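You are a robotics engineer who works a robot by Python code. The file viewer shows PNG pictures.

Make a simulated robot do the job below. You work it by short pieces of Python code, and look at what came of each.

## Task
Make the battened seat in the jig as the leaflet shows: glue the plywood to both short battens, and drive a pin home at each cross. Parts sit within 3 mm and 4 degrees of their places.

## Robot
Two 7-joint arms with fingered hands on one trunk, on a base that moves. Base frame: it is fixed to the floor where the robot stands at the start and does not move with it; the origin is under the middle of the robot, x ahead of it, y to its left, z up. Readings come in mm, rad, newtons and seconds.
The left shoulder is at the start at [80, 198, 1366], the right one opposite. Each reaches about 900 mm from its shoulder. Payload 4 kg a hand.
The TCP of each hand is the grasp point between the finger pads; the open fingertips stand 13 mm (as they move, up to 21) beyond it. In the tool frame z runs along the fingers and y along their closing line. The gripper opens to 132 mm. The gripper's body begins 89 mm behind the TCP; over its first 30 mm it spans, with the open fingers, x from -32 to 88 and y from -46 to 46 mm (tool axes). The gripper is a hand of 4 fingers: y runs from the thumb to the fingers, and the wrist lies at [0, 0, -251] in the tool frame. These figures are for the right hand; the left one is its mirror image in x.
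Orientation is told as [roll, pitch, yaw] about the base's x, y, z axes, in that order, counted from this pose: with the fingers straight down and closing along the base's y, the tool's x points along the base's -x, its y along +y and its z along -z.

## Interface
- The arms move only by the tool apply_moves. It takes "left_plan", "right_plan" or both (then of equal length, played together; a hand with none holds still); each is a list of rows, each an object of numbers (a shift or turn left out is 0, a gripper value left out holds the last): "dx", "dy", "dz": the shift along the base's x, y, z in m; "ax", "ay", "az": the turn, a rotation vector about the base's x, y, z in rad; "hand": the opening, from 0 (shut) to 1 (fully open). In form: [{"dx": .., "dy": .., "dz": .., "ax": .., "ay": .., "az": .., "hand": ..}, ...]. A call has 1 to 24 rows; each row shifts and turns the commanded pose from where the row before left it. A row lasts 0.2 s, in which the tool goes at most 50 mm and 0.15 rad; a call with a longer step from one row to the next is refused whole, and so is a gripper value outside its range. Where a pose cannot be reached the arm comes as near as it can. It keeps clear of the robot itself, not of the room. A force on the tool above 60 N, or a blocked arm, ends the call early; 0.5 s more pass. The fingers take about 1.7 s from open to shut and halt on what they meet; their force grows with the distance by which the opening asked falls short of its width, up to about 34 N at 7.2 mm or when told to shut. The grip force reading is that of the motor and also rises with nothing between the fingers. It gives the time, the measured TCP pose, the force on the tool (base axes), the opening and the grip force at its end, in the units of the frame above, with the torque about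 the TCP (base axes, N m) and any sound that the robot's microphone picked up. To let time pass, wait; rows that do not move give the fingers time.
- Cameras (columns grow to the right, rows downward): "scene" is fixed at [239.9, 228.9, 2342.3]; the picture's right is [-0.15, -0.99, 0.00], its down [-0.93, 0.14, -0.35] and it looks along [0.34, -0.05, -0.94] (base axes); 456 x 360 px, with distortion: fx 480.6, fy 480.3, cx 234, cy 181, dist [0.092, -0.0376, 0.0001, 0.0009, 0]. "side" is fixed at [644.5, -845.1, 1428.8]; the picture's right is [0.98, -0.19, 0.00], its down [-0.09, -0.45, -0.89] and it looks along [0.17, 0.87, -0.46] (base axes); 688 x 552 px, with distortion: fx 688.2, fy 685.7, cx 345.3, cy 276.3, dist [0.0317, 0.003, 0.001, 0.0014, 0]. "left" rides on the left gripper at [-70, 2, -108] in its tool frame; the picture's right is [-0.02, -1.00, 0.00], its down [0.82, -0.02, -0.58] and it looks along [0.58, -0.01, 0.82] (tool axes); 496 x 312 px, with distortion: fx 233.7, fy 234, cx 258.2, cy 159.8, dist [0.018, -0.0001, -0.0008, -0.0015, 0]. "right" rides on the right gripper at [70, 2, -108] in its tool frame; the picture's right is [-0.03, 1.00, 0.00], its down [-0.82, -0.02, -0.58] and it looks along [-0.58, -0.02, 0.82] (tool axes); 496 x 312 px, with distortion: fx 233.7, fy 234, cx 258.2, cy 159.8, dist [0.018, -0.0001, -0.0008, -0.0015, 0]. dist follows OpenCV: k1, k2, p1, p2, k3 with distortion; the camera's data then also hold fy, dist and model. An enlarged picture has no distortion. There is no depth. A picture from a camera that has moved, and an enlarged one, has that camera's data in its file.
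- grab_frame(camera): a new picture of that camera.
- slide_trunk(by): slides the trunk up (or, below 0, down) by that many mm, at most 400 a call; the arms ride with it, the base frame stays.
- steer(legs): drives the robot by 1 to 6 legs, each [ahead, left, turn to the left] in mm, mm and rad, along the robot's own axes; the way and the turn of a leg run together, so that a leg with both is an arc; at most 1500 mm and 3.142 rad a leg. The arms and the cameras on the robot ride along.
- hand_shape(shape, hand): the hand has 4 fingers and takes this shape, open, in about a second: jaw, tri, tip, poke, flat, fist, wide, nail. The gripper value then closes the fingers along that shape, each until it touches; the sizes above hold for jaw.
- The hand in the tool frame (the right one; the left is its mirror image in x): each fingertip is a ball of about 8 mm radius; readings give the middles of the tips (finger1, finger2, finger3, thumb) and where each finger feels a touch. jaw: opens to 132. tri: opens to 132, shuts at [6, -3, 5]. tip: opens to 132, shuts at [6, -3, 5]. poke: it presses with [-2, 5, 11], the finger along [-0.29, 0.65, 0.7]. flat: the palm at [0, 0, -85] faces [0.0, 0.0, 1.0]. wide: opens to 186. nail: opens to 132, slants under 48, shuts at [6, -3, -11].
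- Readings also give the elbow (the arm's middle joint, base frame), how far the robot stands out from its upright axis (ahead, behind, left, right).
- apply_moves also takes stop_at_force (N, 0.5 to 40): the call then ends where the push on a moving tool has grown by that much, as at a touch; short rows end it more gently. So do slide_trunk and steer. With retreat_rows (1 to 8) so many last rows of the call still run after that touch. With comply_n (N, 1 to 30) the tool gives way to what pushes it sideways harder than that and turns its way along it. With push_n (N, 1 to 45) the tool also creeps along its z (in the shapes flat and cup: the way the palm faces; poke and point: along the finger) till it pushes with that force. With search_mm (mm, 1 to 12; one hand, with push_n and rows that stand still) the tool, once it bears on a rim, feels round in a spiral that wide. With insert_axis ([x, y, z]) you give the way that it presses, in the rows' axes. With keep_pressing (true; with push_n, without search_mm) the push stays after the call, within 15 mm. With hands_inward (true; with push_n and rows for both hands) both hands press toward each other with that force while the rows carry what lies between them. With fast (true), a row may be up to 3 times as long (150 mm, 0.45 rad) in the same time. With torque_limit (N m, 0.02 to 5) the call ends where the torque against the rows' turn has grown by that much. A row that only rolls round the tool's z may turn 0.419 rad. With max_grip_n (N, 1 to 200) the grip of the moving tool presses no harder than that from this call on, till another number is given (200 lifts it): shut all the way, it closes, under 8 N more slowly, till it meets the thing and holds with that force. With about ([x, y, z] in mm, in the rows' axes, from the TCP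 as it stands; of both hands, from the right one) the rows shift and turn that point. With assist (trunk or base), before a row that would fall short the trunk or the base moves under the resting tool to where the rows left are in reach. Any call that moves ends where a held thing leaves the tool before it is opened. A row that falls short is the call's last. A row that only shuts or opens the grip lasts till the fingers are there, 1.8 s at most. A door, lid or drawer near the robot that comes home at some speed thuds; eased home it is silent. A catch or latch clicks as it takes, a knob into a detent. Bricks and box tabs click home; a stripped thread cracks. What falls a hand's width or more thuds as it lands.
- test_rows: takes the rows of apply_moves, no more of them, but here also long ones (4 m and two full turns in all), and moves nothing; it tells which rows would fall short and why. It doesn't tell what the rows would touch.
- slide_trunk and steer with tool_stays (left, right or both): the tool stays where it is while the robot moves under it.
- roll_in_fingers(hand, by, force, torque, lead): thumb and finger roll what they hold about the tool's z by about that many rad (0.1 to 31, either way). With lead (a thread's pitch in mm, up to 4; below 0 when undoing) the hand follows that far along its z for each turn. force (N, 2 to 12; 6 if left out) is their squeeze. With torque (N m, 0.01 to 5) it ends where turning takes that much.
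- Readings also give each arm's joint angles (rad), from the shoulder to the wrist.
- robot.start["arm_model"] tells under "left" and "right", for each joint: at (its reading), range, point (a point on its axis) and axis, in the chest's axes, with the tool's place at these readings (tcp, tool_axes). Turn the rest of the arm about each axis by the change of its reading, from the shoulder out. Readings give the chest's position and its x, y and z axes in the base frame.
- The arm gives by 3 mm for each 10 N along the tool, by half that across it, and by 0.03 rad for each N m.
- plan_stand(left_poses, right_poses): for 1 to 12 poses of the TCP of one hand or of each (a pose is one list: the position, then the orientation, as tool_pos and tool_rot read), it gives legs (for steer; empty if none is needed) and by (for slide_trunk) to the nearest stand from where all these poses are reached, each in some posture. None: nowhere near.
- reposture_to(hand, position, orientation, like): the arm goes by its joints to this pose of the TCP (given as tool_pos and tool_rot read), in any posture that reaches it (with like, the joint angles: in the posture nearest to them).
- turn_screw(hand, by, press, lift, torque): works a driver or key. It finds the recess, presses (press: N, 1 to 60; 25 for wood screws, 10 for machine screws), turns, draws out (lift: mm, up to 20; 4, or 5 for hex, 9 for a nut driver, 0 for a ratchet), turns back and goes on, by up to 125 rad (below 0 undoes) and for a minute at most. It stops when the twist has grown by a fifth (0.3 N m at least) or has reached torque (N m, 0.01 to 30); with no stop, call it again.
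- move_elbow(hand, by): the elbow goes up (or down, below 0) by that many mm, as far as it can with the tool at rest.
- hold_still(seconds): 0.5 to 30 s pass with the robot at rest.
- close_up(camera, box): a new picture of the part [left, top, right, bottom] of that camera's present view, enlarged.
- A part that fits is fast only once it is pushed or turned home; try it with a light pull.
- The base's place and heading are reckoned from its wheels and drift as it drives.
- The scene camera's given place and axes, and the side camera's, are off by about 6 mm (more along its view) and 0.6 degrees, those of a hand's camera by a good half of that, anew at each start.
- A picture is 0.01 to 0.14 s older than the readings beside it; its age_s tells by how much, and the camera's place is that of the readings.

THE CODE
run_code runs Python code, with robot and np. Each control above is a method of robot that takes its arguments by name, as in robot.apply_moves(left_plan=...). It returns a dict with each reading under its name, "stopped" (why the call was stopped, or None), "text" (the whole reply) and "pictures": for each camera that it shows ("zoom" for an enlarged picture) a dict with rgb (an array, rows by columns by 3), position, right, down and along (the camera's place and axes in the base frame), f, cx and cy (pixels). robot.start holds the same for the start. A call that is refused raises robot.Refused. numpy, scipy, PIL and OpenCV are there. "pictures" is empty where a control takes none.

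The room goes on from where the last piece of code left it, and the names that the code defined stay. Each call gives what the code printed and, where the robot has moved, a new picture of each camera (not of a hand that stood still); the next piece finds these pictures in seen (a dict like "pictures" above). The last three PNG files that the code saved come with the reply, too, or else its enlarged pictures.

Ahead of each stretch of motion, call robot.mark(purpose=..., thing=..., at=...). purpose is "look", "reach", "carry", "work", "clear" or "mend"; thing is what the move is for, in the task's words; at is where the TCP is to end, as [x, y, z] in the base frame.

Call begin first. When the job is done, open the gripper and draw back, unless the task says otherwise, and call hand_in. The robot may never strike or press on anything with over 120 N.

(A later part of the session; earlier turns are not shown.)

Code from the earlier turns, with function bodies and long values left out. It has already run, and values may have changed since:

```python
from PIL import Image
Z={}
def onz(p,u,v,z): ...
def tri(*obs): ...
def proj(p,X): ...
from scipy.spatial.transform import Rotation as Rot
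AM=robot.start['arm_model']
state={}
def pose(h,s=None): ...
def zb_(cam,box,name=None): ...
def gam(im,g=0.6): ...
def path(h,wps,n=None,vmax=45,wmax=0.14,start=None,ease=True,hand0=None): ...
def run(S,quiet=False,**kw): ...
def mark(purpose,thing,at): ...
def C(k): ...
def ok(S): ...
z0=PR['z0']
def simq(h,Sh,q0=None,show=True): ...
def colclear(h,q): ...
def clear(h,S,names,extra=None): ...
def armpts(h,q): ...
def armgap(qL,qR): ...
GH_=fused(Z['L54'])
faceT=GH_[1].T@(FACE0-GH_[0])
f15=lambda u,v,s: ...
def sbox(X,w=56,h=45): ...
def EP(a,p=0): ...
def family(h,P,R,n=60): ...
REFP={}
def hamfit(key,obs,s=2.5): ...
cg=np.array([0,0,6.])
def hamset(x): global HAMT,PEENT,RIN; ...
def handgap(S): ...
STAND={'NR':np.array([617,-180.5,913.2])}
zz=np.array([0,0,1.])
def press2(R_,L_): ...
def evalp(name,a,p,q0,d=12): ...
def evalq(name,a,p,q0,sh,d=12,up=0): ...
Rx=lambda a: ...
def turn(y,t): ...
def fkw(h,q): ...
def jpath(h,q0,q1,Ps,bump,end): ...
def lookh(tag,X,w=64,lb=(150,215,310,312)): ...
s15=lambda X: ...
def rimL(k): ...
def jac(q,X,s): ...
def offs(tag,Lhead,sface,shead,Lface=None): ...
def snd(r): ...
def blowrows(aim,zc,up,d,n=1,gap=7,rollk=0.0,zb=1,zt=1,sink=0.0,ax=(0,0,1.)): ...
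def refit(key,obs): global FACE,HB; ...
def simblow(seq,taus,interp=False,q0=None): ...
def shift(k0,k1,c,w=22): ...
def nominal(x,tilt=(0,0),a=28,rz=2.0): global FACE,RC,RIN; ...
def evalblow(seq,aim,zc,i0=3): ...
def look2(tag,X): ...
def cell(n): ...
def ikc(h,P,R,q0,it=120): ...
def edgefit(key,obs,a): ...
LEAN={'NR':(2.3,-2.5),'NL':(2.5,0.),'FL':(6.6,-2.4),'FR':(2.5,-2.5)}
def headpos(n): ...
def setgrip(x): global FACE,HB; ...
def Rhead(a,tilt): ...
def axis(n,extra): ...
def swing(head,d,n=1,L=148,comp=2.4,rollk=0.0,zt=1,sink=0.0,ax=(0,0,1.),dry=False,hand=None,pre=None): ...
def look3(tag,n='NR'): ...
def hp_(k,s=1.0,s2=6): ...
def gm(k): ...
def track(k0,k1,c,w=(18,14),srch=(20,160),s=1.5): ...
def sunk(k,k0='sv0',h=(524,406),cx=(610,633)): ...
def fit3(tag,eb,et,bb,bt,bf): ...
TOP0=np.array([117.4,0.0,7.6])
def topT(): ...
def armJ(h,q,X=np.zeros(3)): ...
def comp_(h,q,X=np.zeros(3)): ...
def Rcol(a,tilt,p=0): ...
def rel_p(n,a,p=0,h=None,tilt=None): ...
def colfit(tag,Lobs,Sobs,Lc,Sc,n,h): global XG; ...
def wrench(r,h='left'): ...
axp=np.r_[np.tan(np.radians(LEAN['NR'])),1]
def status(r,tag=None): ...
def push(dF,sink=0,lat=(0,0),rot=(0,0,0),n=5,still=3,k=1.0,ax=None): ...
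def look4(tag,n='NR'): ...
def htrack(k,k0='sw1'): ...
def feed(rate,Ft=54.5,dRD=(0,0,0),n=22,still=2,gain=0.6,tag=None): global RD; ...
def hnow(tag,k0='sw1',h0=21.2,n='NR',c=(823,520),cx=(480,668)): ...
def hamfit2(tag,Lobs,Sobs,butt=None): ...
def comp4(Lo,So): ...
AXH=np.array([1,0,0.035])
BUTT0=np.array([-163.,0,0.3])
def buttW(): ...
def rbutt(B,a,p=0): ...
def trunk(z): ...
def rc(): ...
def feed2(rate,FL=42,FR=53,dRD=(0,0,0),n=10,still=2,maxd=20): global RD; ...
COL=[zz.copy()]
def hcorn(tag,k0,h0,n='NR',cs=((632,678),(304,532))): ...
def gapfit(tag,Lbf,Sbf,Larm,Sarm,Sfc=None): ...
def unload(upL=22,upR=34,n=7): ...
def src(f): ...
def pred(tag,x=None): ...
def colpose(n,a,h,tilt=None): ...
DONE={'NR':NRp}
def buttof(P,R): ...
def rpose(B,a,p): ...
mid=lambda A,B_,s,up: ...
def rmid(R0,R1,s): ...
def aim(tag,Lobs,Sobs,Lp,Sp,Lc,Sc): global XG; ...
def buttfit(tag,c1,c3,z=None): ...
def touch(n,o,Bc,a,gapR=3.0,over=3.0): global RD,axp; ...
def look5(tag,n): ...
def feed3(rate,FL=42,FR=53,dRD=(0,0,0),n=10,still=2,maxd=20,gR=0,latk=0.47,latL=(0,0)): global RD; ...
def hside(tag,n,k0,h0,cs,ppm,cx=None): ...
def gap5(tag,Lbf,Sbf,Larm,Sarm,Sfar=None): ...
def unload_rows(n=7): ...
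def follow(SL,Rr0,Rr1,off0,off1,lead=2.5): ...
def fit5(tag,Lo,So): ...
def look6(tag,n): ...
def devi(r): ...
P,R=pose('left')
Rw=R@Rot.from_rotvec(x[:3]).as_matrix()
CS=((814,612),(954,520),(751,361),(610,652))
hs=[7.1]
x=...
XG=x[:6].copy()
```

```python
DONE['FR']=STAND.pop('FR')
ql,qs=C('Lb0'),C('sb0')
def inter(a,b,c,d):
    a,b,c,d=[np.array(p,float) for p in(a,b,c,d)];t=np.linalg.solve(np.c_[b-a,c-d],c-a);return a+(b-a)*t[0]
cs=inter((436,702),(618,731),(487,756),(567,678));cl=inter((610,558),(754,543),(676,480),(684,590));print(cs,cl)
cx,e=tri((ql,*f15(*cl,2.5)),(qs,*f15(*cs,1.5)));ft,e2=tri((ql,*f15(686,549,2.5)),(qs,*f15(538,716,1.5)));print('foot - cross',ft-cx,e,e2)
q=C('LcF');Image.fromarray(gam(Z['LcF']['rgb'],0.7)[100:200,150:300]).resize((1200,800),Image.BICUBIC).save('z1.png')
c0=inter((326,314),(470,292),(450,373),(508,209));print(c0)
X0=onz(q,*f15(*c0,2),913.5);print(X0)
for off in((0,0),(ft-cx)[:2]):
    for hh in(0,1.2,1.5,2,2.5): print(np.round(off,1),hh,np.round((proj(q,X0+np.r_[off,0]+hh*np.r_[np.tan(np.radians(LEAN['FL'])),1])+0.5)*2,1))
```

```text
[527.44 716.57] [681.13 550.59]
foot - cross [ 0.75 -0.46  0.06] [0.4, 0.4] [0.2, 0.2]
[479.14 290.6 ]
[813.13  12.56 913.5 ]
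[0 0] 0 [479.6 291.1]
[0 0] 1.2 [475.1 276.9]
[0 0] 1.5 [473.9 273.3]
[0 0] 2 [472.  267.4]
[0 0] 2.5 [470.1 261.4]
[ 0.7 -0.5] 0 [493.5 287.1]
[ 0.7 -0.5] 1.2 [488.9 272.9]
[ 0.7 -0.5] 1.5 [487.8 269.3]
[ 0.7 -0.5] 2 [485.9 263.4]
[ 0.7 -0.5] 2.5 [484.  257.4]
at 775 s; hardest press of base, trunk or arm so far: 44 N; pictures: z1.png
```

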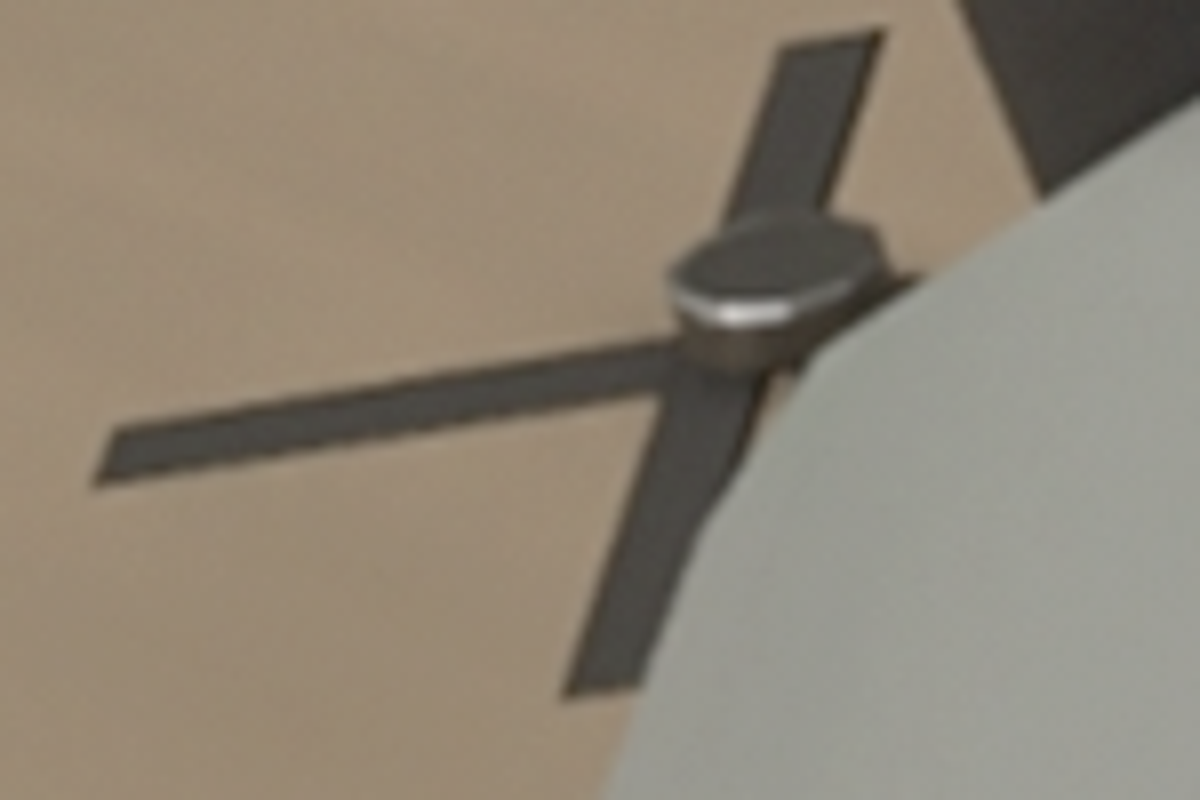

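```python
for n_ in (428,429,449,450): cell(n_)
XG=hamfit('Lc7',dict(eb=(1023,189),bb=(845,143),bt=(857,286),et=(1050,334),bf=(845,393)));print(XG)
P,R=pose('left');print(np.round(P+R@(cg+XG[3:]+Rot.from_rotvec(XG[:3]).as_matrix()@(TOP0-cg)),1),faceT,np.round(GH_[1],3))
```

```text
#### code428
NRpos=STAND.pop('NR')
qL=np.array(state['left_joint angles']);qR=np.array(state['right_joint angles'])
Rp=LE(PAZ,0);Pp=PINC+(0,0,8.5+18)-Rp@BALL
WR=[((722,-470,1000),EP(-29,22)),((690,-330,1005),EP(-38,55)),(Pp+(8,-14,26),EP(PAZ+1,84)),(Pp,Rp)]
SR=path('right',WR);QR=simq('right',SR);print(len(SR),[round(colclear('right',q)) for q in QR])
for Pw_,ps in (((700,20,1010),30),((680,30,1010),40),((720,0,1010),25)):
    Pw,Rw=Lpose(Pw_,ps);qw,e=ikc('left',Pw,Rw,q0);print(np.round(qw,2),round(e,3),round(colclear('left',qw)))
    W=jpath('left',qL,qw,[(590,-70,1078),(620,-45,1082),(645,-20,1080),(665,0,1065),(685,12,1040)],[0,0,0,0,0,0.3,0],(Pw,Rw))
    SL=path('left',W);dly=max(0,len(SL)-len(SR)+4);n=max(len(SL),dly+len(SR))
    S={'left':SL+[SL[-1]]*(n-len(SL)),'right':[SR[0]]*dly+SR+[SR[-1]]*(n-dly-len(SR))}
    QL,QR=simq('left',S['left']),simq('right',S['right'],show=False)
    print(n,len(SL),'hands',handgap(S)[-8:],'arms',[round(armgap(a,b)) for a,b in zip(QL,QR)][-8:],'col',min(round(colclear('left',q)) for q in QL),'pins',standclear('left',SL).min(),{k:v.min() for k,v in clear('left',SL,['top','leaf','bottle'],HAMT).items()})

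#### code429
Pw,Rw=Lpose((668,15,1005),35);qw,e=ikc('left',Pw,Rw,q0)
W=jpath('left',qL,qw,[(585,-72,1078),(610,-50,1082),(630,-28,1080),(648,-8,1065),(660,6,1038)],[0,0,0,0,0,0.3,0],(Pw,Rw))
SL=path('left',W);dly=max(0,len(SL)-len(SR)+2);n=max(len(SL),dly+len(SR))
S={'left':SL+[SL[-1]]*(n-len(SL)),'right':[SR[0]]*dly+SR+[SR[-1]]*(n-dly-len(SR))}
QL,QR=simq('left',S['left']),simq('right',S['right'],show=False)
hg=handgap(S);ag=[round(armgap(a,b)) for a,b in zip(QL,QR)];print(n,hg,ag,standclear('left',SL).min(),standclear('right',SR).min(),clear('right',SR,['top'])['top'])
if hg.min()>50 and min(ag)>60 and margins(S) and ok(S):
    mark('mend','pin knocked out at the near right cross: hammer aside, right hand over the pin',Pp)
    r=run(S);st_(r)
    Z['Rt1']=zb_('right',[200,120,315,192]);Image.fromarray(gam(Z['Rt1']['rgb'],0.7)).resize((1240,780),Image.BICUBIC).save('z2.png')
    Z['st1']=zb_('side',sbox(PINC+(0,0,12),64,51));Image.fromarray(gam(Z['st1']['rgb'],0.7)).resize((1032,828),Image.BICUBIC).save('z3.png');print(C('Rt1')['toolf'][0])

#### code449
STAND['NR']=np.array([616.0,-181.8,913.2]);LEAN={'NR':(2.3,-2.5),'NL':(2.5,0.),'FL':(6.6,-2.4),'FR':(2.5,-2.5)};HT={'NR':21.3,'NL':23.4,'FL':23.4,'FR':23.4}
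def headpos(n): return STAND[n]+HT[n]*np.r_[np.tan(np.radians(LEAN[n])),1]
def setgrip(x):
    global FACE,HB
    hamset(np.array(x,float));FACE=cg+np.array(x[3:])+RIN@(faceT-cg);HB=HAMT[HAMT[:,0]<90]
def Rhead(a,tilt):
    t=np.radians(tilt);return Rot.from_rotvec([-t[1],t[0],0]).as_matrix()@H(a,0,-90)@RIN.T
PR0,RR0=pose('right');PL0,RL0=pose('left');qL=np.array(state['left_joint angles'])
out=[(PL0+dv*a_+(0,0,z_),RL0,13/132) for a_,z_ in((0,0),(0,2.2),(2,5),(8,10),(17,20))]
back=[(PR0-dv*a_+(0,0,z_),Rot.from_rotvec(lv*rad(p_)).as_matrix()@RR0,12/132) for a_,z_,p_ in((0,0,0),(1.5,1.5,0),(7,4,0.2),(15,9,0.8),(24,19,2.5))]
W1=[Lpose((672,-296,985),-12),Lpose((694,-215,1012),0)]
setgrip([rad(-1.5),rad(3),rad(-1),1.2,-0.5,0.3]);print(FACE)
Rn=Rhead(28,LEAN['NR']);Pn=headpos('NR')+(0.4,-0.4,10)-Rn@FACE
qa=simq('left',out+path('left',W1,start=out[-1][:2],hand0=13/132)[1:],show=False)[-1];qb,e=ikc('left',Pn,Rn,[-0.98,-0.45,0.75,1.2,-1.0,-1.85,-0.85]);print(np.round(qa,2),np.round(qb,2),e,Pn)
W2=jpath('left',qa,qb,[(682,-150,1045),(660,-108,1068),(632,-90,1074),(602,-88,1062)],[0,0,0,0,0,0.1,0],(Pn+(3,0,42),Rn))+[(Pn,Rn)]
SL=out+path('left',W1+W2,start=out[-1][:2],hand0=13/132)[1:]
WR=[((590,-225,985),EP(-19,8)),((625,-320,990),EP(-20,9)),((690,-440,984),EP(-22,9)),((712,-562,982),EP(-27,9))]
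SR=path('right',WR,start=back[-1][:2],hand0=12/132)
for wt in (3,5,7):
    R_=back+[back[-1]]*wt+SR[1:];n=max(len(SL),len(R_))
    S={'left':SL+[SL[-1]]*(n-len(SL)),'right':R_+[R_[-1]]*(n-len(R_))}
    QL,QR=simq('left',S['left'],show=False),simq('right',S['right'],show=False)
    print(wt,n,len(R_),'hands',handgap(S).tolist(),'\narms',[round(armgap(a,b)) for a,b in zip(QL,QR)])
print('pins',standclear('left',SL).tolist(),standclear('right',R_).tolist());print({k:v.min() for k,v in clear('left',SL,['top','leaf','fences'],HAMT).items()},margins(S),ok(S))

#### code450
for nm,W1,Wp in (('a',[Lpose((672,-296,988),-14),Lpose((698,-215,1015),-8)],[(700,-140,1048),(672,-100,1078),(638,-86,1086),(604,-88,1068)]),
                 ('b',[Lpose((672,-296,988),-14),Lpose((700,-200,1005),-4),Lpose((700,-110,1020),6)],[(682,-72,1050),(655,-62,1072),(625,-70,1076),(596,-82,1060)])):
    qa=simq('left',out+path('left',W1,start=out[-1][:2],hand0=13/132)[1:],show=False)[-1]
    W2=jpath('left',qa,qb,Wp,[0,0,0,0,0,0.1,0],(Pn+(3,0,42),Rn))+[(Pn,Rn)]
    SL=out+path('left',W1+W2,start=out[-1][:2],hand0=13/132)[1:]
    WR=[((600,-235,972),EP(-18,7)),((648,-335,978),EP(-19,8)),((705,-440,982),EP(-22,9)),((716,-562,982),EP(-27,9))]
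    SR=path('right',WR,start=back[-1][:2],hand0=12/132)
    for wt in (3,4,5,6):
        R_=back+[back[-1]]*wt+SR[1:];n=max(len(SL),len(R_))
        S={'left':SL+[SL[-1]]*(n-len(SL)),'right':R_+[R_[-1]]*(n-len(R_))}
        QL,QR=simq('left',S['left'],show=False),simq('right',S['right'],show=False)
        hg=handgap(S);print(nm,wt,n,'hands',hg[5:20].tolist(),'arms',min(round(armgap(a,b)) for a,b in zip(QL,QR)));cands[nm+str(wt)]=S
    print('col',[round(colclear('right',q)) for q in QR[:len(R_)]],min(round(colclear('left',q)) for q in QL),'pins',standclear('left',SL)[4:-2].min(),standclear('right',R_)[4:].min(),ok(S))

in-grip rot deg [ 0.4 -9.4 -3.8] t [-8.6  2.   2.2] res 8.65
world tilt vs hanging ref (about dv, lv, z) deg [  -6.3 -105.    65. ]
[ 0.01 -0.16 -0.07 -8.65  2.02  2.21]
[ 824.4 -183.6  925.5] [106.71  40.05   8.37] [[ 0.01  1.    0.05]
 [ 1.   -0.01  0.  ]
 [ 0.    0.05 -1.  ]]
at 775 s; hardest press of base, trunk or arm so far: 44 N; pictures: none, as the robot has not moved
```

```python
XG=np.r_[np.radians([-1.0,-1.7,-0.9]),-30,0.6,-0.3];setgrip(XG)
P,R=pose('left');Z['sc7']=zb_('side',sbox(P+R@topT()+(6,0,5),66,53));Image.fromarray(gam(Z['sc7']['rgb'],0.8)).resize((1032,828),Image.BICUBIC).save('z3.png');pred('c7')
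```

```text
eb [1025.  193.] [897. 464.]
bb [845. 145.] [703. 314.]
bt [858. 288.] [573. 396.]
et [1054.  335.] [769. 549.]
bf [846. 396.] [580. 593.]
at 775 s; hardest press of base, trunk or arm so far: 44 N; pictures: z3.png
```

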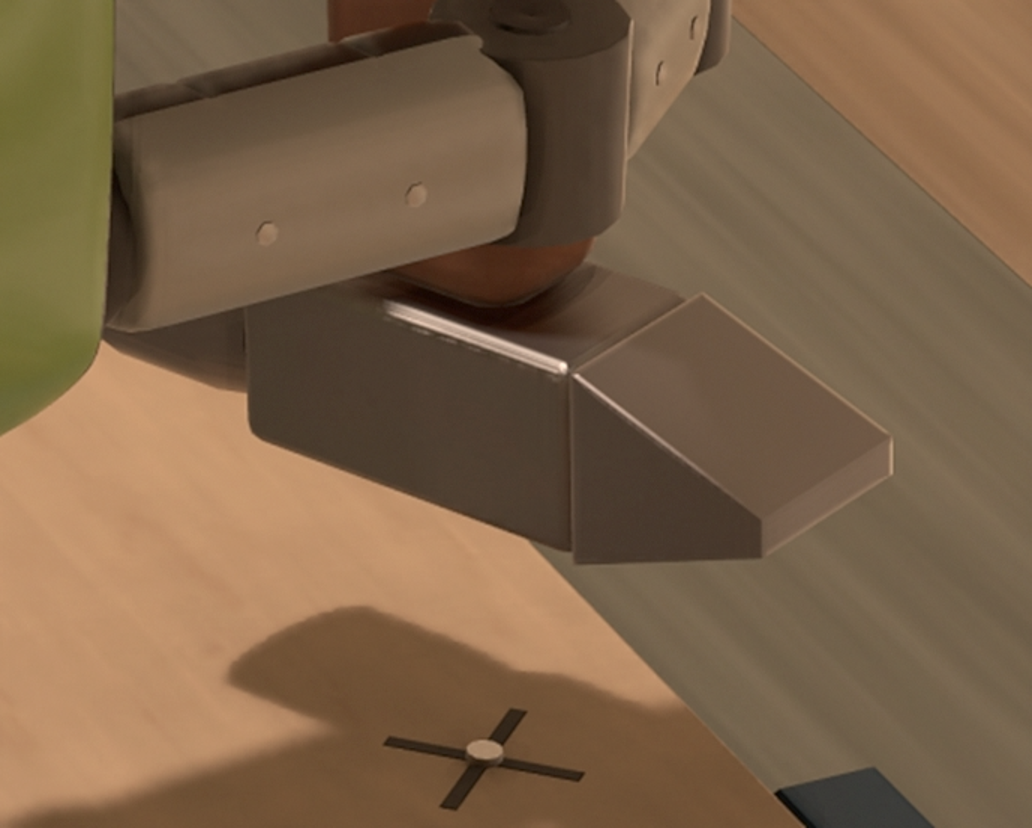

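```python
x=hamfit2('c7',dict(eb=(1023,189),bb=(845,143),bt=(857,286),et=(1050,334),bf=(845,393)),dict(eb=(891,436),bb=(701,294),bt=(574,374),et=(762,517),bf=(576,564)))
XG=x[:6].copy();setgrip(XG)
hv=np.array([0.013,1,0]);hv/=np.linalg.norm(hv);hu=np.cross(hv,zz)
A_=AXH/np.linalg.norm(AXH);Y_=np.array([0,1,0.012]);Y_-=A_*(Y_@A_);Y_/=np.linalg.norm(Y_)
Rw=np.c_[hv,hu,np.cross(hv,hu)]@np.c_[A_,Y_,np.cross(A_,Y_)].T;RF=Rw@RIN.T
O_=np.array([901.3-1.5,-62.9-2.2,z0+9.7+3.5])      # the reference grip's origin when the hammer lies
PF=O_+Rw@cg-RF@(cg+XG[3:]);print(PF,np.round(RF,3))
for k in list(REFP)+['butt']:
    X=REFP.get(k,BUTT0);print(k,np.round(PF+RF@(cg+XG[3:]+RIN@(X-cg)),1))
print('tips',[np.round(PF+RF@np.array(t),1).tolist() for t in state['left_fingertips']])
qL=np.array(state['left_joint angles']);qR=np.array(state['right_joint angles']);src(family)
F_=family('left',PF,RF,80)
for q in sorted(F_,key=lambda q:np.abs(q-qL).sum())[:14]: print(np.round(q,2).tolist(),'dist %.2f'%np.abs(q-qL).sum(),'col',round(colclear('left',q)))
print(AM['left']['range'])
```

```text
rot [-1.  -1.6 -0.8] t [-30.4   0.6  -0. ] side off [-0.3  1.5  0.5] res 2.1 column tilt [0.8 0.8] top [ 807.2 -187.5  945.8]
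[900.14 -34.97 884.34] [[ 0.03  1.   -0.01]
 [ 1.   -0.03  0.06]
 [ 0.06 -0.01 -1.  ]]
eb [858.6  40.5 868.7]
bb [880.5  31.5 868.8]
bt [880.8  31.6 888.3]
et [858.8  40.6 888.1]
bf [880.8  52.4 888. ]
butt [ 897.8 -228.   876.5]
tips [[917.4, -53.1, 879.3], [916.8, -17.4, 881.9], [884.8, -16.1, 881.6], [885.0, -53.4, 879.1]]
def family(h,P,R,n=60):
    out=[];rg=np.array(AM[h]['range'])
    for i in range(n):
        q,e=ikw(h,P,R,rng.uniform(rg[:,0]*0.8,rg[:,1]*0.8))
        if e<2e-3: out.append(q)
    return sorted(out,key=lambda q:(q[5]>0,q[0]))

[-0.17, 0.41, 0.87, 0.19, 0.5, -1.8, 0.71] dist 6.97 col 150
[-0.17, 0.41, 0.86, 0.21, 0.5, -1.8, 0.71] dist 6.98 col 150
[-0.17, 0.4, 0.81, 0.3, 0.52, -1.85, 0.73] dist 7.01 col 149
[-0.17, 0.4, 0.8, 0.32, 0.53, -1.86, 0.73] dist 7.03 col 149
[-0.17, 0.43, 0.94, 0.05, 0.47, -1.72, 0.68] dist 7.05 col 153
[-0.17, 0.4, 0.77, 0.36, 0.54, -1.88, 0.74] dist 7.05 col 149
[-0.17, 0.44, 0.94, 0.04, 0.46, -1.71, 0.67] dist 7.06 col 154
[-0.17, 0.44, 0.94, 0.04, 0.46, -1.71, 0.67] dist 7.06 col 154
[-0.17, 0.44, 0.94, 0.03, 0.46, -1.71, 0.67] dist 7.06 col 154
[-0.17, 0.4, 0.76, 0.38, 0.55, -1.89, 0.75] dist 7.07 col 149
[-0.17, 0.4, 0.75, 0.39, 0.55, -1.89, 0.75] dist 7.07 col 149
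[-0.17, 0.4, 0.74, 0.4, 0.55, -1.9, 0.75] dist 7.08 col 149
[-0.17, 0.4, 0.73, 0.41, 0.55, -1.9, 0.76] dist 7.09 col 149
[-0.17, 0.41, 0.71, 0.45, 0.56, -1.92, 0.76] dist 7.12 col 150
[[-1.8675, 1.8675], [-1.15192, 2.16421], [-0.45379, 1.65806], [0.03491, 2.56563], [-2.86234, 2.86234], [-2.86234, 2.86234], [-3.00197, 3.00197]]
at 775 s; hardest press of base, trunk or arm so far: 44 N; pictures: none, as the robot has not moved
```

```python
A_=(TOP0-BUTT0)/np.linalg.norm(TOP0-BUTT0);Y_=np.array([0,1,0.012]);Y_-=A_*(Y_@A_);Y_/=np.linalg.norm(Y_)
Rw=np.c_[hv,hu,np.cross(hv,hu)]@np.c_[A_,Y_,np.cross(A_,Y_)].T;RF=Rw@RIN.T
O_=np.array([901.3-1.5,-62.9-2.2,z0+9.8+4.5]);PF=O_+Rw@cg-RF@(cg+XG[3:]);print(PF)
for k in ['eb','bb','butt']:
    X=REFP.get(k,BUTT0);print(k,np.round(PF+RF@(cg+XG[3:]+RIN@(X-cg)),1))
P0,R0=pose('left');print('turn',np.degrees(Rot.from_matrix(RF@R0.T).as_rotvec()),Rot.from_matrix(RF@R0.T).magnitude())
PH=PF+(0,0,16)
def evalL(SL):
    Q=simq('left',SL);c=clear('left',SL,['top','leaf','fences','bench','bottle','base'],HAMT)
    print(len(SL),'col',min(round(colclear('left',q)) for q in Q),{k:v.min() for k,v in c.items()},'max dq',np.round(np.abs(np.diff(Q,axis=0)).max(0),2).tolist());return Q,c
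W=[(P0+(8,8,22),rmid(R0,RF,0.08)),((850,-120,1058),rmid(R0,RF,0.4)),((884,-62,1015),rmid(R0,RF,0.75)),((898,-39,950),rmid(R0,RF,0.97)),(PH,RF)]
SL=path('left',W,hand0=0.0);Q,c=evalL(SL);print(np.round(Q,2));print(c['top'],c['fences'],c['leaf']);print(ok({'left':SL}))
```

```text
[900.14 -34.95 885.17]
eb [858.6  40.4 868.9]
bb [880.5  31.4 869. ]
butt [ 897.7 -228.   879. ]
turn [ 55.82  88.31 -88.67] 2.3915545833427223
left end [-0.16, -0.5, 1.66, 0.03, -2.86, 0.71, -3.0] min [-1.02, -1.12, 1.07, 0.03, -2.86, -1.77, -3.0] max [-0.01, -0.28, 1.66, 1.05, -0.96, 0.96, -2.51] err 0.934
21 col 13 {'top': np.int64(13), 'leaf': np.int64(45), 'fences': np.int64(-1), 'bench': np.int64(12), 'bottle': np.int64(356), 'base': np.int64(-3)} max dq [0.49, 0.38, 0.2, 0.52, 1.31, 1.28, 0.42]
[[-1.02 -0.28  1.07  0.69 -0.98 -1.77 -2.51]
 [-1.   -0.36  1.14  0.73 -0.98 -1.71 -2.63]
 [-0.97 -0.48  1.26  0.81 -0.97 -1.59 -2.83]
 [-0.92 -0.64  1.46  0.76 -0.96 -1.43 -3.  ]
 [-0.89 -0.75  1.66  0.56 -1.02 -1.32 -3.  ]
 [-0.86 -0.77  1.66  0.51 -1.1  -1.22 -3.  ]
 [-0.8  -0.81  1.66  0.48 -1.24 -1.07 -3.  ]
 [-0.62 -0.93  1.66  0.53 -1.56 -0.71 -3.  ]
 [-0.13 -1.12  1.66  1.05 -2.86  0.58 -2.58]
 [-0.08 -1.05  1.66  1.03 -2.86  0.73 -2.73]
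 [-0.04 -0.97  1.66  0.96 -2.86  0.86 -2.88]
 [-0.01 -0.87  1.66  0.87 -2.86  0.96 -3.  ]
 [-0.02 -0.78  1.66  0.74 -2.86  0.96 -3.  ]
 [-0.04 -0.66  1.66  0.56 -2.86  0.95 -3.  ]
 [-0.07 -0.28  1.66  0.03 -2.86  0.9  -3.  ]
 [-0.08 -0.31  1.66  0.03 -2.86  0.89 -3.  ]
 [-0.1  -0.34  1.66  0.03 -2.86  0.87 -3.  ]
 [-0.12 -0.38  1.66  0.03 -2.86  0.84 -3.  ]
 [-0.14 -0.43  1.66  0.03 -2.86  0.8  -3.  ]
 [-0.15 -0.48  1.66  0.03 -2.86  0.74 -3.  ]
 [-0.16 -0.5   1.66  0.03 -2.86  0.71 -3.  ]]
[31 39 51 51 50 51 52 54 57 59 59 58 56 53 50 47 41 32 20 13 14] [31 40 52 51 51 51 53 55 58 60 60 58 56 53 51 47 41 31 14 -1  0] [141 146 154 157 158 160 162 167 162 147 133 119 107  97  89  82  77  71  65  52  45]
NOT OK ['left hand would fall short: row 4, 5, 6, 7, 8, 9, 10, 11, 12, 13, 14, 15, 16, 17, 18 (row 4: joint 3, 7 at its end (1 is at the shoulder); short by 7.0 mm and 0.07 rad; another posture of the arm reaches the last pose; with assist the robot looks for a place from which the rows are in reach)']
False
at 775 s; hardest press of base, trunk or arm so far: 44 N; pictures: scene, side
```

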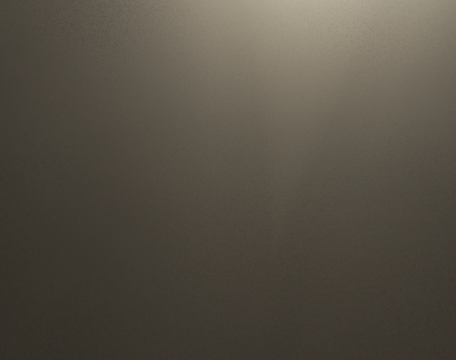

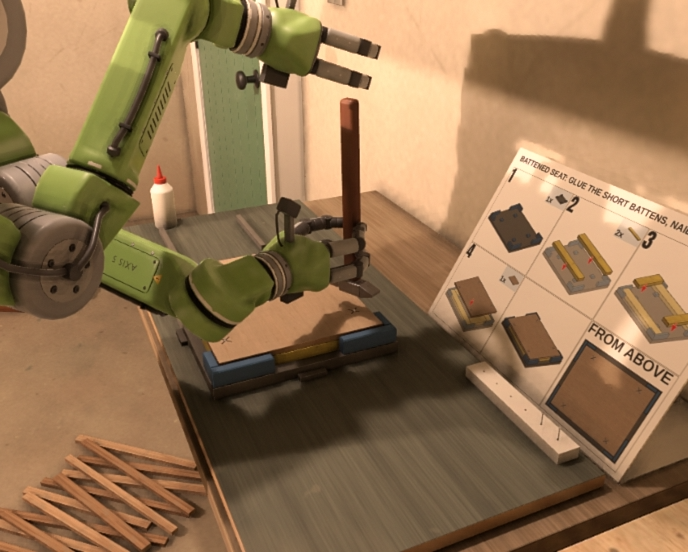

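```python
qF,e=ikc('left',PF+(0,0,70),RF,[-0.17,0.3,0.8,0.45,0.55,-1.95,0.78]);print(np.round(qF,2),e)
for bump in ([0]*7,[0,-0.3,0.2,0.3,0,0,0],[0,-0.3,0.2,0.3,0,-0.4,0],[0,-0.3,0.2,0.3,-0.4,0,0.4],[0,-0.3,0.2,0.3,0.4,0,-0.4]):
    Qs=[qL+(qF-qL)*s+np.array(bump)*np.sin(np.pi*s) for s in np.linspace(0,1,9)];PR=[fkw('left',q) for q in Qs]
    tot=sum(Rot.from_matrix(b[1]@a[1].T).magnitude() for a,b in zip(PR[:-1],PR[1:]));print(bump,'total turn %.2f'%tot)
    if not any(bump):
        for P_,R_ in PR: print(np.round(P_),'x',np.round(R_[:,0],2),'z',np.round(R_[:,2],2),'butt',np.round(buttof(P_,R_)))
```

```text
[-0.16  0.38  0.93  0.4   0.69 -2.14  0.87] 0.0009707501484780128
[0, 0, 0, 0, 0, 0, 0] total turn 4.19
[ 800. -189. 1034.] x [-0.04 -0.01 -1.  ] z [ 0.9   0.44 -0.04] butt [ 803. -186. 1227.]
[ 824. -153. 1003.] x [ 0.07 -0.46 -0.89] z [ 0.8   0.55 -0.22] butt [ 805.  -65. 1174.]
[ 840. -122.  976.] x [ 0.32 -0.73 -0.6 ] z [ 0.67  0.62 -0.4 ] butt [ 773.   18. 1092.]
[851. -96. 953.] x [ 0.63 -0.74 -0.24] z [ 0.53  0.64 -0.56] butt [ 726.   43. 1000.]
[859. -77. 937.] x [ 0.88 -0.47  0.08] z [ 0.38  0.6  -0.71] butt [687.   9. 923.]
[867. -63. 928.] x [ 0.96 -0.02  0.28] z [ 0.25  0.51 -0.82] butt [681. -64. 877.]
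[876. -53. 928.] x [0.82 0.47 0.32] z [ 0.13  0.38 -0.91] butt [ 718. -148.  870.]
[887. -44. 937.] x [0.48 0.85 0.22] z [ 0.05  0.23 -0.97] butt [ 796. -210.  898.]
[900. -35. 955.] x [0.03 1.   0.05] z [-0.    0.05 -1.  ] butt [ 898. -228.  949.]
[0, -0.3, 0.2, 0.3, 0, 0, 0] total turn 4.27
[0, -0.3, 0.2, 0.3, 0, -0.4, 0] total turn 4.07
[0, -0.3, 0.2, 0.3, -0.4, 0, 0.4] total turn 4.28
[0, -0.3, 0.2, 0.3, 0.4, 0, -0.4] total turn 4.51
at 775 s; hardest press of base, trunk or arm so far: 44 N; pictures: none, as the robot has not moved
```

```python
PF=PF+(5,0,0);PH=PF+(0,0,16)
qF,e=ikc('left',PF+(0,0,70),RF,[-0.17,0.3,0.8,0.45,0.55,-1.95,0.78])
Ps=[(812,-168,1052),(826,-140,1052),(842,-113,1043),(858,-88,1033),(874,-67,1023),(888,-51,1008),(899,-40,985)]
cand={}
for bump in ([0,0,0,0,0,-0.3,0],[0,-0.3,0.2,0.3,0,-0.4,0],[0,0,0.2,0,0,-0.4,0],[0,0,0.2,0,-0.2,-0.4,0]):
    W=jpath('left',qL,qF,Ps,bump,(PF+(0,0,62),RF))+[(PH,RF)]
    SL=path('left',W,hand0=0.0);print(bump);Q,c=evalL(SL);print('   butt min z',min(buttof(p,R_)[2] for p,R_,_ in SL[:-5]).round(),ok({'left':SL}));cand[tuple(bump)]=(SL,Q,c)
Pr0,Rr0=pose('right')
for T_,a_,p_ in(((690,-500,1190),-22,18),((720,-470,1200),-18,18),((700,-540,1150),-24,16)):
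    SR=path('right',[(Pr0+(-6,-50,6),EP(0,17)),((780,-350,1250),EP(a_*0.45,17)),(T_,EP(a_,p_))],hand0=0.0);Q=simq('right',SR);print(len(SR),[round(colclear('right',q)) for q in Q],ok({'right':SR}))
```

```text
[0, 0, 0, 0, 0, -0.3, 0]
left end [-0.16, 0.44, 0.76, 0.38, 0.58, -1.95, 0.77] min [-1.02, -0.28, 0.76, 0.35, -0.98, -2.48, -2.51] max [-0.16, 0.51, 1.07, 0.7, 0.66, -1.77, 0.83] err 0.001
33 col 99 {'top': np.int64(15), 'leaf': np.int64(41), 'fences': np.int64(5), 'bench': np.int64(12), 'bottle': np.int64(359), 'base': np.int64(0)} max dq [0.03, 0.06, 0.09, 0.03, 0.08, 0.09, 0.14]
   butt min z 939.0 True
[0, -0.3, 0.2, 0.3, 0, -0.4, 0]
left end [-0.16, 0.44, 0.72, 0.43, 0.6, -1.97, 0.78] min [-1.02, -0.28, 0.72, 0.42, -0.98, -2.43, -2.51] max [-0.16, 0.44, 1.07, 0.69, 0.67, -1.77, 0.85] err 0.001
33 col 100 {'top': np.int64(8), 'leaf': np.int64(41), 'fences': np.int64(5), 'bench': np.int64(12), 'bottle': np.int64(356), 'base': np.int64(0)} max dq [0.03, 0.06, 0.09, 0.03, 0.07, 0.09, 0.14]
NOT OK ['left hand would fall short: row 10, 11, 12, 13, 14, 15, 16 (row 10: the arm would meet the other arm; short by 9.0 mm and 0.157 rad; another posture of the arm reaches the last pose; with assist the robot looks for a place from which the rows are in reach)']
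   butt min z 933.0 False
[0, 0, 0.2, 0, 0, -0.4, 0]
left end [-0.16, 0.44, 0.72, 0.43, 0.6, -1.97, 0.78] min [-1.02, -0.28, 0.72, 0.42, -0.98, -2.43, -2.51] max [-0.16, 0.44, 1.07, 0.69, 0.67, -1.77, 0.85] err 0.001
33 col 100 {'top': np.int64(8), 'leaf': np.int64(41), 'fences': np.int64(5), 'bench': np.int64(12), 'bottle': np.int64(356), 'base': np.int64(0)} max dq [0.03, 0.06, 0.09, 0.03, 0.07, 0.09, 0.14]
NOT OK ['left hand would fall short: row 10, 11, 12, 13, 14, 15, 16 (row 10: the arm would meet the other arm; short by 9.0 mm and 0.157 rad; another posture of the arm reaches the last pose; with assist the robot looks for a place from which the rows are in reach)']
   butt min z 933.0 False
[0, 0, 0.2, 0, -0.2, -0.4, 0]
left end [-0.16, 0.46, 0.63, 0.55, 0.63, -2.03, 0.81] min [-1.02, -0.28, 0.6, 0.54, -0.98, -2.45, -2.51] max [-0.16, 0.47, 1.07, 0.69, 0.71, -1.77, 0.89] err 0.001
33 col 101 {'top': np.int64(-7), 'leaf': np.int64(41), 'fences': np.int64(-6), 'bench': np.int64(12), 'bottle': np.int64(359), 'base': np.int64(0)} max dq [0.04, 0.06, 0.09, 0.03, 0.07, 0.1, 0.15]
   butt min z 918.0 True
right end [0.46, -0.84, 0.63, 2.57, 2.86, 1.3, -2.0] min [-0.63, -1.15, 0.63, 1.57, 2.11, 1.15, -2.0] max [0.46, -0.64, 1.48, 2.57, 2.86, 1.53, -1.63] err 0.006
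NOT OK ["right hand would fall short: row 8, 9, 10 (row 8: the arm would meet the robot's body; short by 32.0 mm and 0.035 rad; the last pose is in reach with the trunk moved by -100.0 mm; with assist the robot looks for a place from which the rows are in reach)"]
11 [95, 93, 87, 81, 74, 63, 35, 1, -35, -24, -6] False
right end [0.3, -1.15, 1.06, 2.3, 2.82, 1.12, -1.87] min [-0.63, -1.15, 1.06, 1.57, 2.11, 1.12, -1.87] max [0.3, -0.64, 1.48, 2.3, 2.82, 1.53, -1.63] err 0.0
10 [95, 93, 87, 80, 73, 54, 25, -9, -34, -31] True
right end [0.49, -0.63, 0.34, 2.57, 2.86, 1.16, -1.93] min [-0.63, -1.11, 0.34, 1.57, 2.11, 1.07, -1.97] max [0.49, -0.63, 1.48, 2.57, 2.86, 1.53, -1.63] err 0.057
NOT OK ['right hand would fall short: row 10, 11 (row 10: joint 4, 5 at its end (1 is at the shoulder); short by 32.0 mm and 0.017 rad; the last pose is in reach with the trunk moved by -100.0 mm; with assist the robot looks for a place from which the rows are in reach)']
12 [95, 93, 87, 81, 74, 66, 35, -1, -32, 13, 15, 16] False
at 775 s; hardest press of base, trunk or arm so far: 44 N; pictures: scene, side
```

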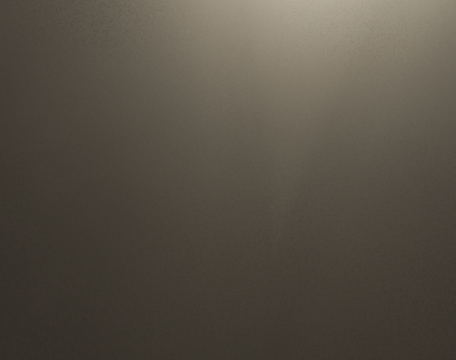

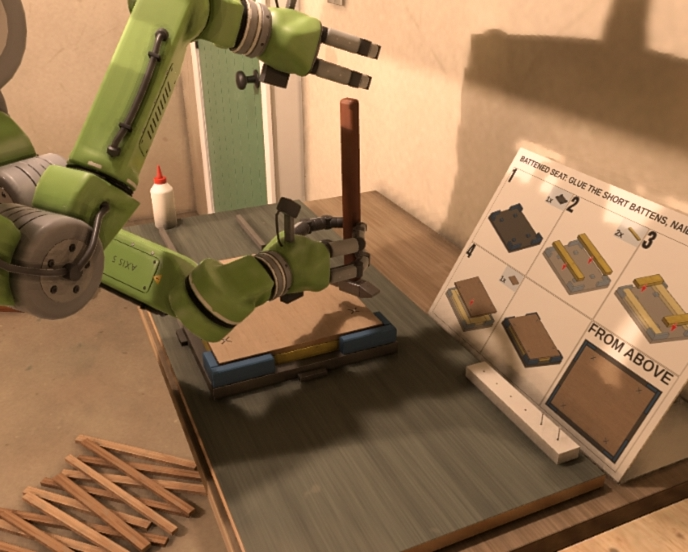

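```python
Ps=[(812,-168,1054),(826,-140,1058),(842,-113,1054),(858,-88,1048),(874,-67,1038),(888,-51,1020),(899,-40,990)]
W=jpath('left',qL,qF,Ps,[0,0,0,0,0,-0.3,0],(PF+(0,0,62),RF))+[(PH,RF)]
SL=path('left',W,hand0=0.0);QL,c=evalL(SL);print(c['top'].tolist(),c['fences'].tolist())
opts={}
for T_,a_,p_ in(((850,-500,1250),-25,17),((830,-540,1240),-35,17),((860,-460,1270),-22,20),((820,-520,1260),-40,20),((800,-500,1240),-40,25)):
    SR=path('right',[(Pr0+(4,-55,8),EP(-2,18)),((Pr0+T_)/2+(18,-20,10),EP(a_*0.55,18)),(T_,EP(a_,p_))],hand0=0.0,vmax=34);Q=simq('right',SR)
    n=len(SL);S={'left':SL,'right':SR+[SR[-1]]*(n-len(SR))};QR=np.vstack([Q,[Q[-1]]*(n-len(SR))])
    print(T_,len(SR),[round(colclear('right',q)) for q in Q],'arms',min(round(armgap(a,b)) for a,b in zip(QL,QR)),'hands',handgap(S)[:6],handgap(S)[6:].min(),'leaf',clear('right',SR,['leaf'])['leaf'].min(),ok(S));opts[T_]=S
```

```text
left end [-0.16, 0.44, 0.76, 0.38, 0.58, -1.95, 0.77] min [-1.02, -0.28, 0.76, 0.34, -0.98, -2.53, -2.51] max [-0.16, 0.51, 1.07, 0.7, 0.66, -1.77, 0.83] err 0.001
33 col 99 {'top': np.int64(19), 'leaf': np.int64(41), 'fences': np.int64(5), 'bench': np.int64(12), 'bottle': np.int64(359), 'base': np.int64(0)} max dq [0.03, 0.06, 0.09, 0.03, 0.08, 0.09, 0.14]
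[31, 33, 38, 42, 46, 48, 51, 54, 58, 63, 70, 79, 89, 99, 109, 112, 111, 103, 87, 74, 61, 50, 41, 34, 27, 23, 19, 20, 25, 40, 31, 19, 19] [31, 34, 38, 43, 46, 48, 51, 54, 57, 61, 66, 73, 82, 92, 102, 111, 111, 103, 88, 74, 62, 50, 41, 34, 28, 23, 20, 20, 22, 31, 23, 5, 5]
right end [0.15, -0.68, 1.39, 1.66, 2.47, 1.33, -1.73] min [-0.63, -0.71, 1.39, 1.57, 2.11, 1.33, -1.73] max [0.15, -0.64, 1.49, 1.67, 2.47, 1.53, -1.63] err 0.001
(850, -500, 1250) 13 [95, 94, 92, 90, 83, 68, 54, 41, 27, 14, 2, -1, 0] arms 51 hands [  9   6  20  59 107 120] 67 leaf 261 True
right end [0.17, -0.68, 1.37, 1.66, 2.3, 1.35, -1.61] min [-0.63, -0.72, 1.37, 1.57, 2.11, 1.35, -1.66] max [0.17, -0.64, 1.49, 1.67, 2.3, 1.53, -1.61] err 0.001
(830, -540, 1240) 14 [95, 94, 92, 90, 86, 74, 62, 49, 36, 23, 11, -1, -1, 1] arms 52 hands [  9   6  20  61 106 116] 61 leaf 268 True
right end [0.05, -0.63, 1.5, 1.58, 2.38, 1.49, -1.78] min [-0.63, -0.7, 1.48, 1.57, 2.11, 1.49, -1.78] max [0.05, -0.63, 1.5, 1.66, 2.38, 1.53, -1.63] err 0.001
(860, -460, 1270) 11 [95, 94, 92, 91, 77, 62, 48, 33, 19, 10, 5] arms 50 hands [  9   6  21  65 114 130] 76 leaf 266 True
right end [0.04, -0.67, 1.49, 1.59, 2.04, 1.58, -1.61] min [-0.63, -0.71, 1.48, 1.57, 2.03, 1.52, -1.66] max [0.04, -0.64, 1.5, 1.66, 2.15, 1.58, -1.61] err 0.001
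(820, -520, 1260) 13 [95, 94, 92, 90, 89, 78, 68, 56, 43, 31, 19, 11, 7] arms 51 hands [  9   6  21  62 108 119] 72 leaf 281 True
right end [-0.01, -0.75, 1.53, 1.63, 1.98, 1.7, -1.63] min [-0.63, -0.75, 1.47, 1.57, 1.98, 1.52, -1.65] max [-0.01, -0.64, 1.53, 1.68, 2.15, 1.7, -1.57] err 0.001
(800, -500, 1240) 13 [95, 94, 92, 90, 89, 86, 77, 66, 53, 41, 29, 20, 16] arms 51 hands [  9   7  20  59 104 113] 55 leaf 285 True
at 775 s; hardest press of base, trunk or arm so far: 44 N; pictures: scene, side
```

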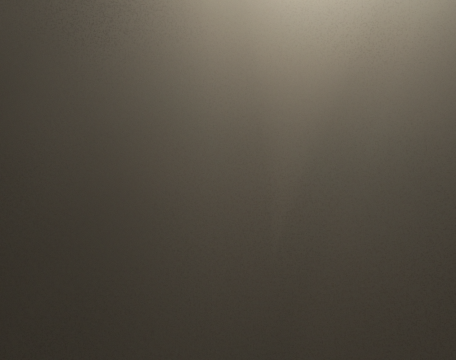

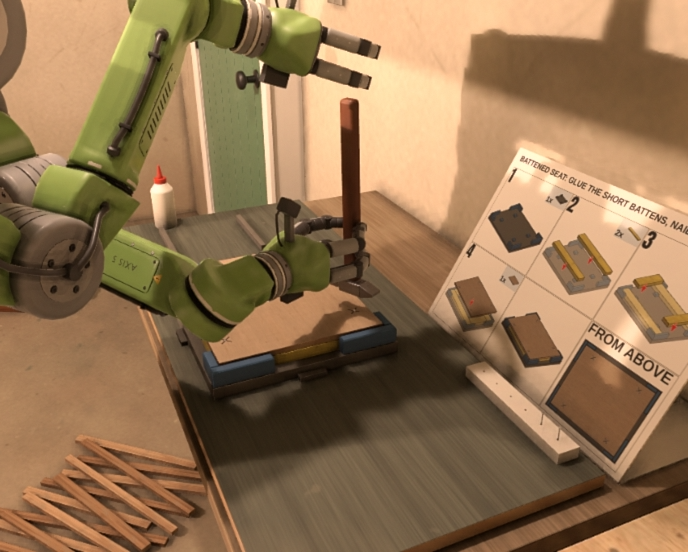

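```python
res=[]
for T_ in((880,-400,1290),(900,-430,1290),(860,-420,1300),(900,-470,1270),(900,-420,1330),(920,-470,1310)):
  for a_,p_ in((-25,22),(-35,25),(-35,32),(-45,28)):
    q,e=ikc('right',np.array(T_,float),EP(a_,p_),qR);res.append((round(colclear('right',q)),min(round(armgap(a,q)) for a in QL[8::3]),T_,a_,p_,np.round(q,2).tolist(),round(e,3)))
for x_ in sorted(res,reverse=True): print(x_)
```

```text
(87, 39, (920, -470, 1310), -45, 28, [-0.11, -0.02, 1.58, 0.83, 1.79, 1.86, -1.6], np.float64(0.0))
(84, 51, (920, -470, 1310), -35, 32, [-0.03, -0.06, 1.63, 0.89, 2.02, 1.87, -1.78], np.float64(0.001))
(83, 34, (900, -420, 1330), -45, 28, [-0.25, -0.01, 1.63, 0.82, 1.62, 2.0, -1.65], np.float64(0.0))
(82, 39, (900, -420, 1330), -35, 32, [-0.17, -0.04, 1.62, 0.95, 1.82, 2.04, -1.84], np.float64(0.0))
(68, 32, (900, -430, 1290), -45, 28, [-0.22, -0.13, 1.6, 0.91, 1.68, 1.92, -1.56], np.float64(0.0))
(65, 47, (920, -470, 1310), -35, 25, [-0.05, -0.17, 1.59, 1.01, 2.03, 1.71, -1.68], np.float64(0.0))
(64, 37, (900, -420, 1330), -35, 25, [-0.19, -0.16, 1.61, 1.05, 1.84, 1.86, -1.72], np.float64(0.0))
(64, 33, (880, -400, 1290), -45, 28, [-0.31, -0.19, 1.63, 0.95, 1.58, 2.0, -1.58], np.float64(0.0))
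(60, 45, (900, -430, 1290), -35, 32, [-0.14, -0.19, 1.64, 0.99, 1.91, 1.91, -1.73], np.float64(0.0))
(59, 39, (900, -470, 1270), -45, 28, [-0.12, -0.2, 1.56, 0.99, 1.8, 1.83, -1.56], np.float64(0.0))
(57, 41, (860, -420, 1300), -45, 28, [-0.27, -0.26, 1.65, 1.06, 1.58, 2.03, -1.66], np.float64(0.0))
(55, 43, (880, -400, 1290), -35, 32, [-0.23, -0.25, 1.65, 1.06, 1.8, 2.0, -1.75], np.float64(0.0))
(52, 56, (900, -470, 1270), -35, 32, [-0.03, -0.26, 1.62, 1.04, 2.04, 1.82, -1.73], np.float64(0.0))
(51, 61, (920, -470, 1310), -25, 22, [0.04, -0.29, 1.58, 1.17, 2.3, 1.57, -1.78], np.float64(0.0))
(51, 43, (880, -400, 1290), -35, 25, [-0.26, -0.36, 1.63, 1.16, 1.8, 1.82, -1.62], np.float64(0.001))
(50, 48, (860, -420, 1300), -35, 32, [-0.18, -0.29, 1.65, 1.19, 1.79, 2.06, -1.85], np.float64(0.0))
(48, 44, (900, -430, 1290), -35, 25, [-0.17, -0.29, 1.59, 1.11, 1.91, 1.75, -1.63], np.float64(0.0))
(45, 56, (860, -420, 1300), -35, 25, [-0.22, -0.43, 1.66, 1.26, 1.83, 1.85, -1.69], np.float64(0.0))
(43, 55, (900, -420, 1330), -25, 22, [-0.11, -0.32, 1.64, 1.2, 2.12, 1.69, -1.78], np.float64(0.0))
(40, 54, (880, -400, 1290), -25, 22, [-0.18, -0.49, 1.59, 1.36, 2.07, 1.65, -1.69], np.float64(0.001))
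(40, 46, (900, -470, 1270), -35, 25, [-0.05, -0.34, 1.55, 1.18, 2.04, 1.66, -1.63], np.float64(0.0))
(33, 71, (860, -420, 1300), -25, 22, [-0.13, -0.57, 1.63, 1.44, 2.11, 1.68, -1.75], np.float64(0.0))
(32, 54, (900, -430, 1290), -25, 22, [-0.08, -0.41, 1.56, 1.29, 2.18, 1.59, -1.71], np.float64(0.0))
(27, 57, (900, -470, 1270), -25, 22, [0.04, -0.44, 1.51, 1.34, 2.32, 1.51, -1.74], np.float64(0.0))
at 775 s; hardest press of base, trunk or arm so far: 44 N; pictures: none, as the robot has not moved
```

```python
T_=np.array((915,-470,1305.));a_,p_=-27,23
SR=path('right',[(Pr0+(14,-55,12),EP(-3,18)),((Pr0+T_)/2+(14,-20,10),EP(a_*0.6,21)),(T_,EP(a_,p_),0.9)],hand0=0.0,vmax=30);Q=simq('right',SR)
n=len(SL);S={'left':SL,'right':SR+[SR[-1]]*(n-len(SR))};QR=np.vstack([Q,[Q[-1]]*(n-len(SR))])
cr=[round(colclear('right',q)) for q in Q];ag=[round(armgap(a,b)) for a,b in zip(QL,QR)];hg=handgap(S);print(cr,ag,hg,[round(s[2],2) for s in SR])
# handle against the left arm itself
own=[]
for (P_,R_,_),q in zip(SL,QL):
    w=np.c_[P_+HAMT[:,:3]@R_.T,HAMT[:,3]];a=np.vstack([armpts('left',q)[:-3],armpts('right',QR[len(own)])]);own.append(round((np.linalg.norm(w[:,None,:3]-a[None,:,:3],axis=2)-w[:,None,3]-a[None,:,3]).min()))
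print('hammer to arms',own)
if min(cr)>35 and min(ag)>45 and hg[3:].min()>40 and min(own)>30 and ok(S):
    mark('carry','hammer back to its place behind the jig',PF)
    r=run(S);print(np.round(pose('left')[0]-PH,1),np.round(np.degrees(Rot.from_matrix(pose('left')[1]@RF.T).as_rotvec()),1))
    Z['sd0']=zb_('side',[270,215,470,375]);Image.fromarray(gam(Z['sd0']['rgb'],0.8)).resize((1032,828),Image.BICUBIC).save('z3.png')
    Z['Ld0']=zb_('left',[140,185,360,312]);Image.fromarray(gam(Z['Ld0']['rgb'],0.7)).resize((1240,780),Image.BICUBIC).save('z2.png')
    Z['sdFL']=zb_('side',sbox(DONE['FL'],24,19));Image.fromarray(gam(Z['sdFL']['rgb'],0.6)).resize((1032,828),Image.BICUBIC).save('z1.png')
```

```text
right end [0.02, -0.28, 1.56, 1.18, 2.24, 1.62, -1.77] min [-0.63, -0.65, 1.48, 1.18, 2.11, 1.53, -1.77] max [0.02, -0.28, 1.58, 1.59, 2.24, 1.62, -1.63] err 0.001
[95, 95, 94, 95, 83, 70, 58, 47, 39, 36, 41, 47, 50] [58, 56, 53, 50, 46, 45, 45, 47, 53, 61, 68, 77, 86, 92, 100, 110, 112, 118, 125, 135, 147, 160, 174, 188, 199, 211, 219, 226, 234, 239, 244, 244, 244] [  9   7  18  56 108 133 141 130 122 118 117 117 116 112 111 114 113 113 115 120 128 139 152 165 181 197 213 230 247 265 283 295 301] [0.0, np.float64(0.0), np.float64(0.0), np.float64(0.0), np.float64(0.0), np.float64(0.0), np.float64(0.0), np.float64(0.06), np.float64(0.27), np.float64(0.48), np.float64(0.68), np.float64(0.83), np.float64(0.9)]
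hammer to arms [42, 41, 54, 85, 126, 137, 137, 137, 137, 137, 137, 137, 128, 118, 113, 112, 117, 126, 137, 137, 137, 137, 137, 137, 137, 137, 137, 137, 137, 137, 137, 137, 137]
at 775 s; hardest press of base, trunk or arm so far: 44 N; pictures: none, as the robot has not moved
```

```python
if ok(S):
    mark('carry','hammer back to its place behind the jig',PF)
    r=run(S);print(np.round(pose('left')[0]-PH,1),np.round(np.degrees(Rot.from_matrix(pose('left')[1]@RF.T).as_rotvec()),1))
    Z['sd0']=zb_('side',[270,215,470,375]);Image.fromarray(gam(Z['sd0']['rgb'],0.8)).resize((1032,828),Image.BICUBIC).save('z3.png')
    Z['Ld0']=zb_('left',[140,173,360,312]);Image.fromarray(gam(Z['Ld0']['rgb'],0.7)).resize((1240,780),Image.BICUBIC).save('z2.png')
    Z['sdFL']=zb_('side',sbox(DONE['FL'],24,19));Image.fromarray(gam(Z['sdFL']['rgb'],0.6)).resize((1032,828),Image.BICUBIC).save('z1.png')
```

```text
t 783.5 stopped None
left [905.93 -34.08 903.1 ] rpy [ -0.11   3.04 -91.25] F [-0.31 -0.44 -2.6 ] T [-0.09, -0.01, 0.03] gap 20.4 grip 34.1 q [-0.157, 0.408, 0.84, 0.328, 0.571, -1.923, 0.759]
right [ 913.52 -469.75 1305.3 ] rpy [ -0.17  66.86 153.12] F [-0.34 -0.95 -0.7 ] T [-0.02, 0.01, -0.04] gap 117.0 grip 0.2 q [0.024, -0.267, 1.52, 1.244, 2.236, 1.653, -1.805]
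  > left_touch: [[-19.0, 13.0, 4.2], [18.2, 11.8, 3.8], [18.4, -11.8, 4.4], [-20.1, -10.9, 3.9]]
  > left joints allow a turn about the tool's z of: [3.84, -2.269]
  > right joints allow a turn about the tool's z of: [5.061, -1.222]
  > hardest press of base, trunk or arm so far: 44 N
  > stops so far: 3
[0.8 0.9 1.9] [-0.  -0.3  0.3]
at 784 s; hardest press of base, trunk or arm so far: 44 N; pictures: scene, right, left, side, z3.png, z2.png, z1.png
```

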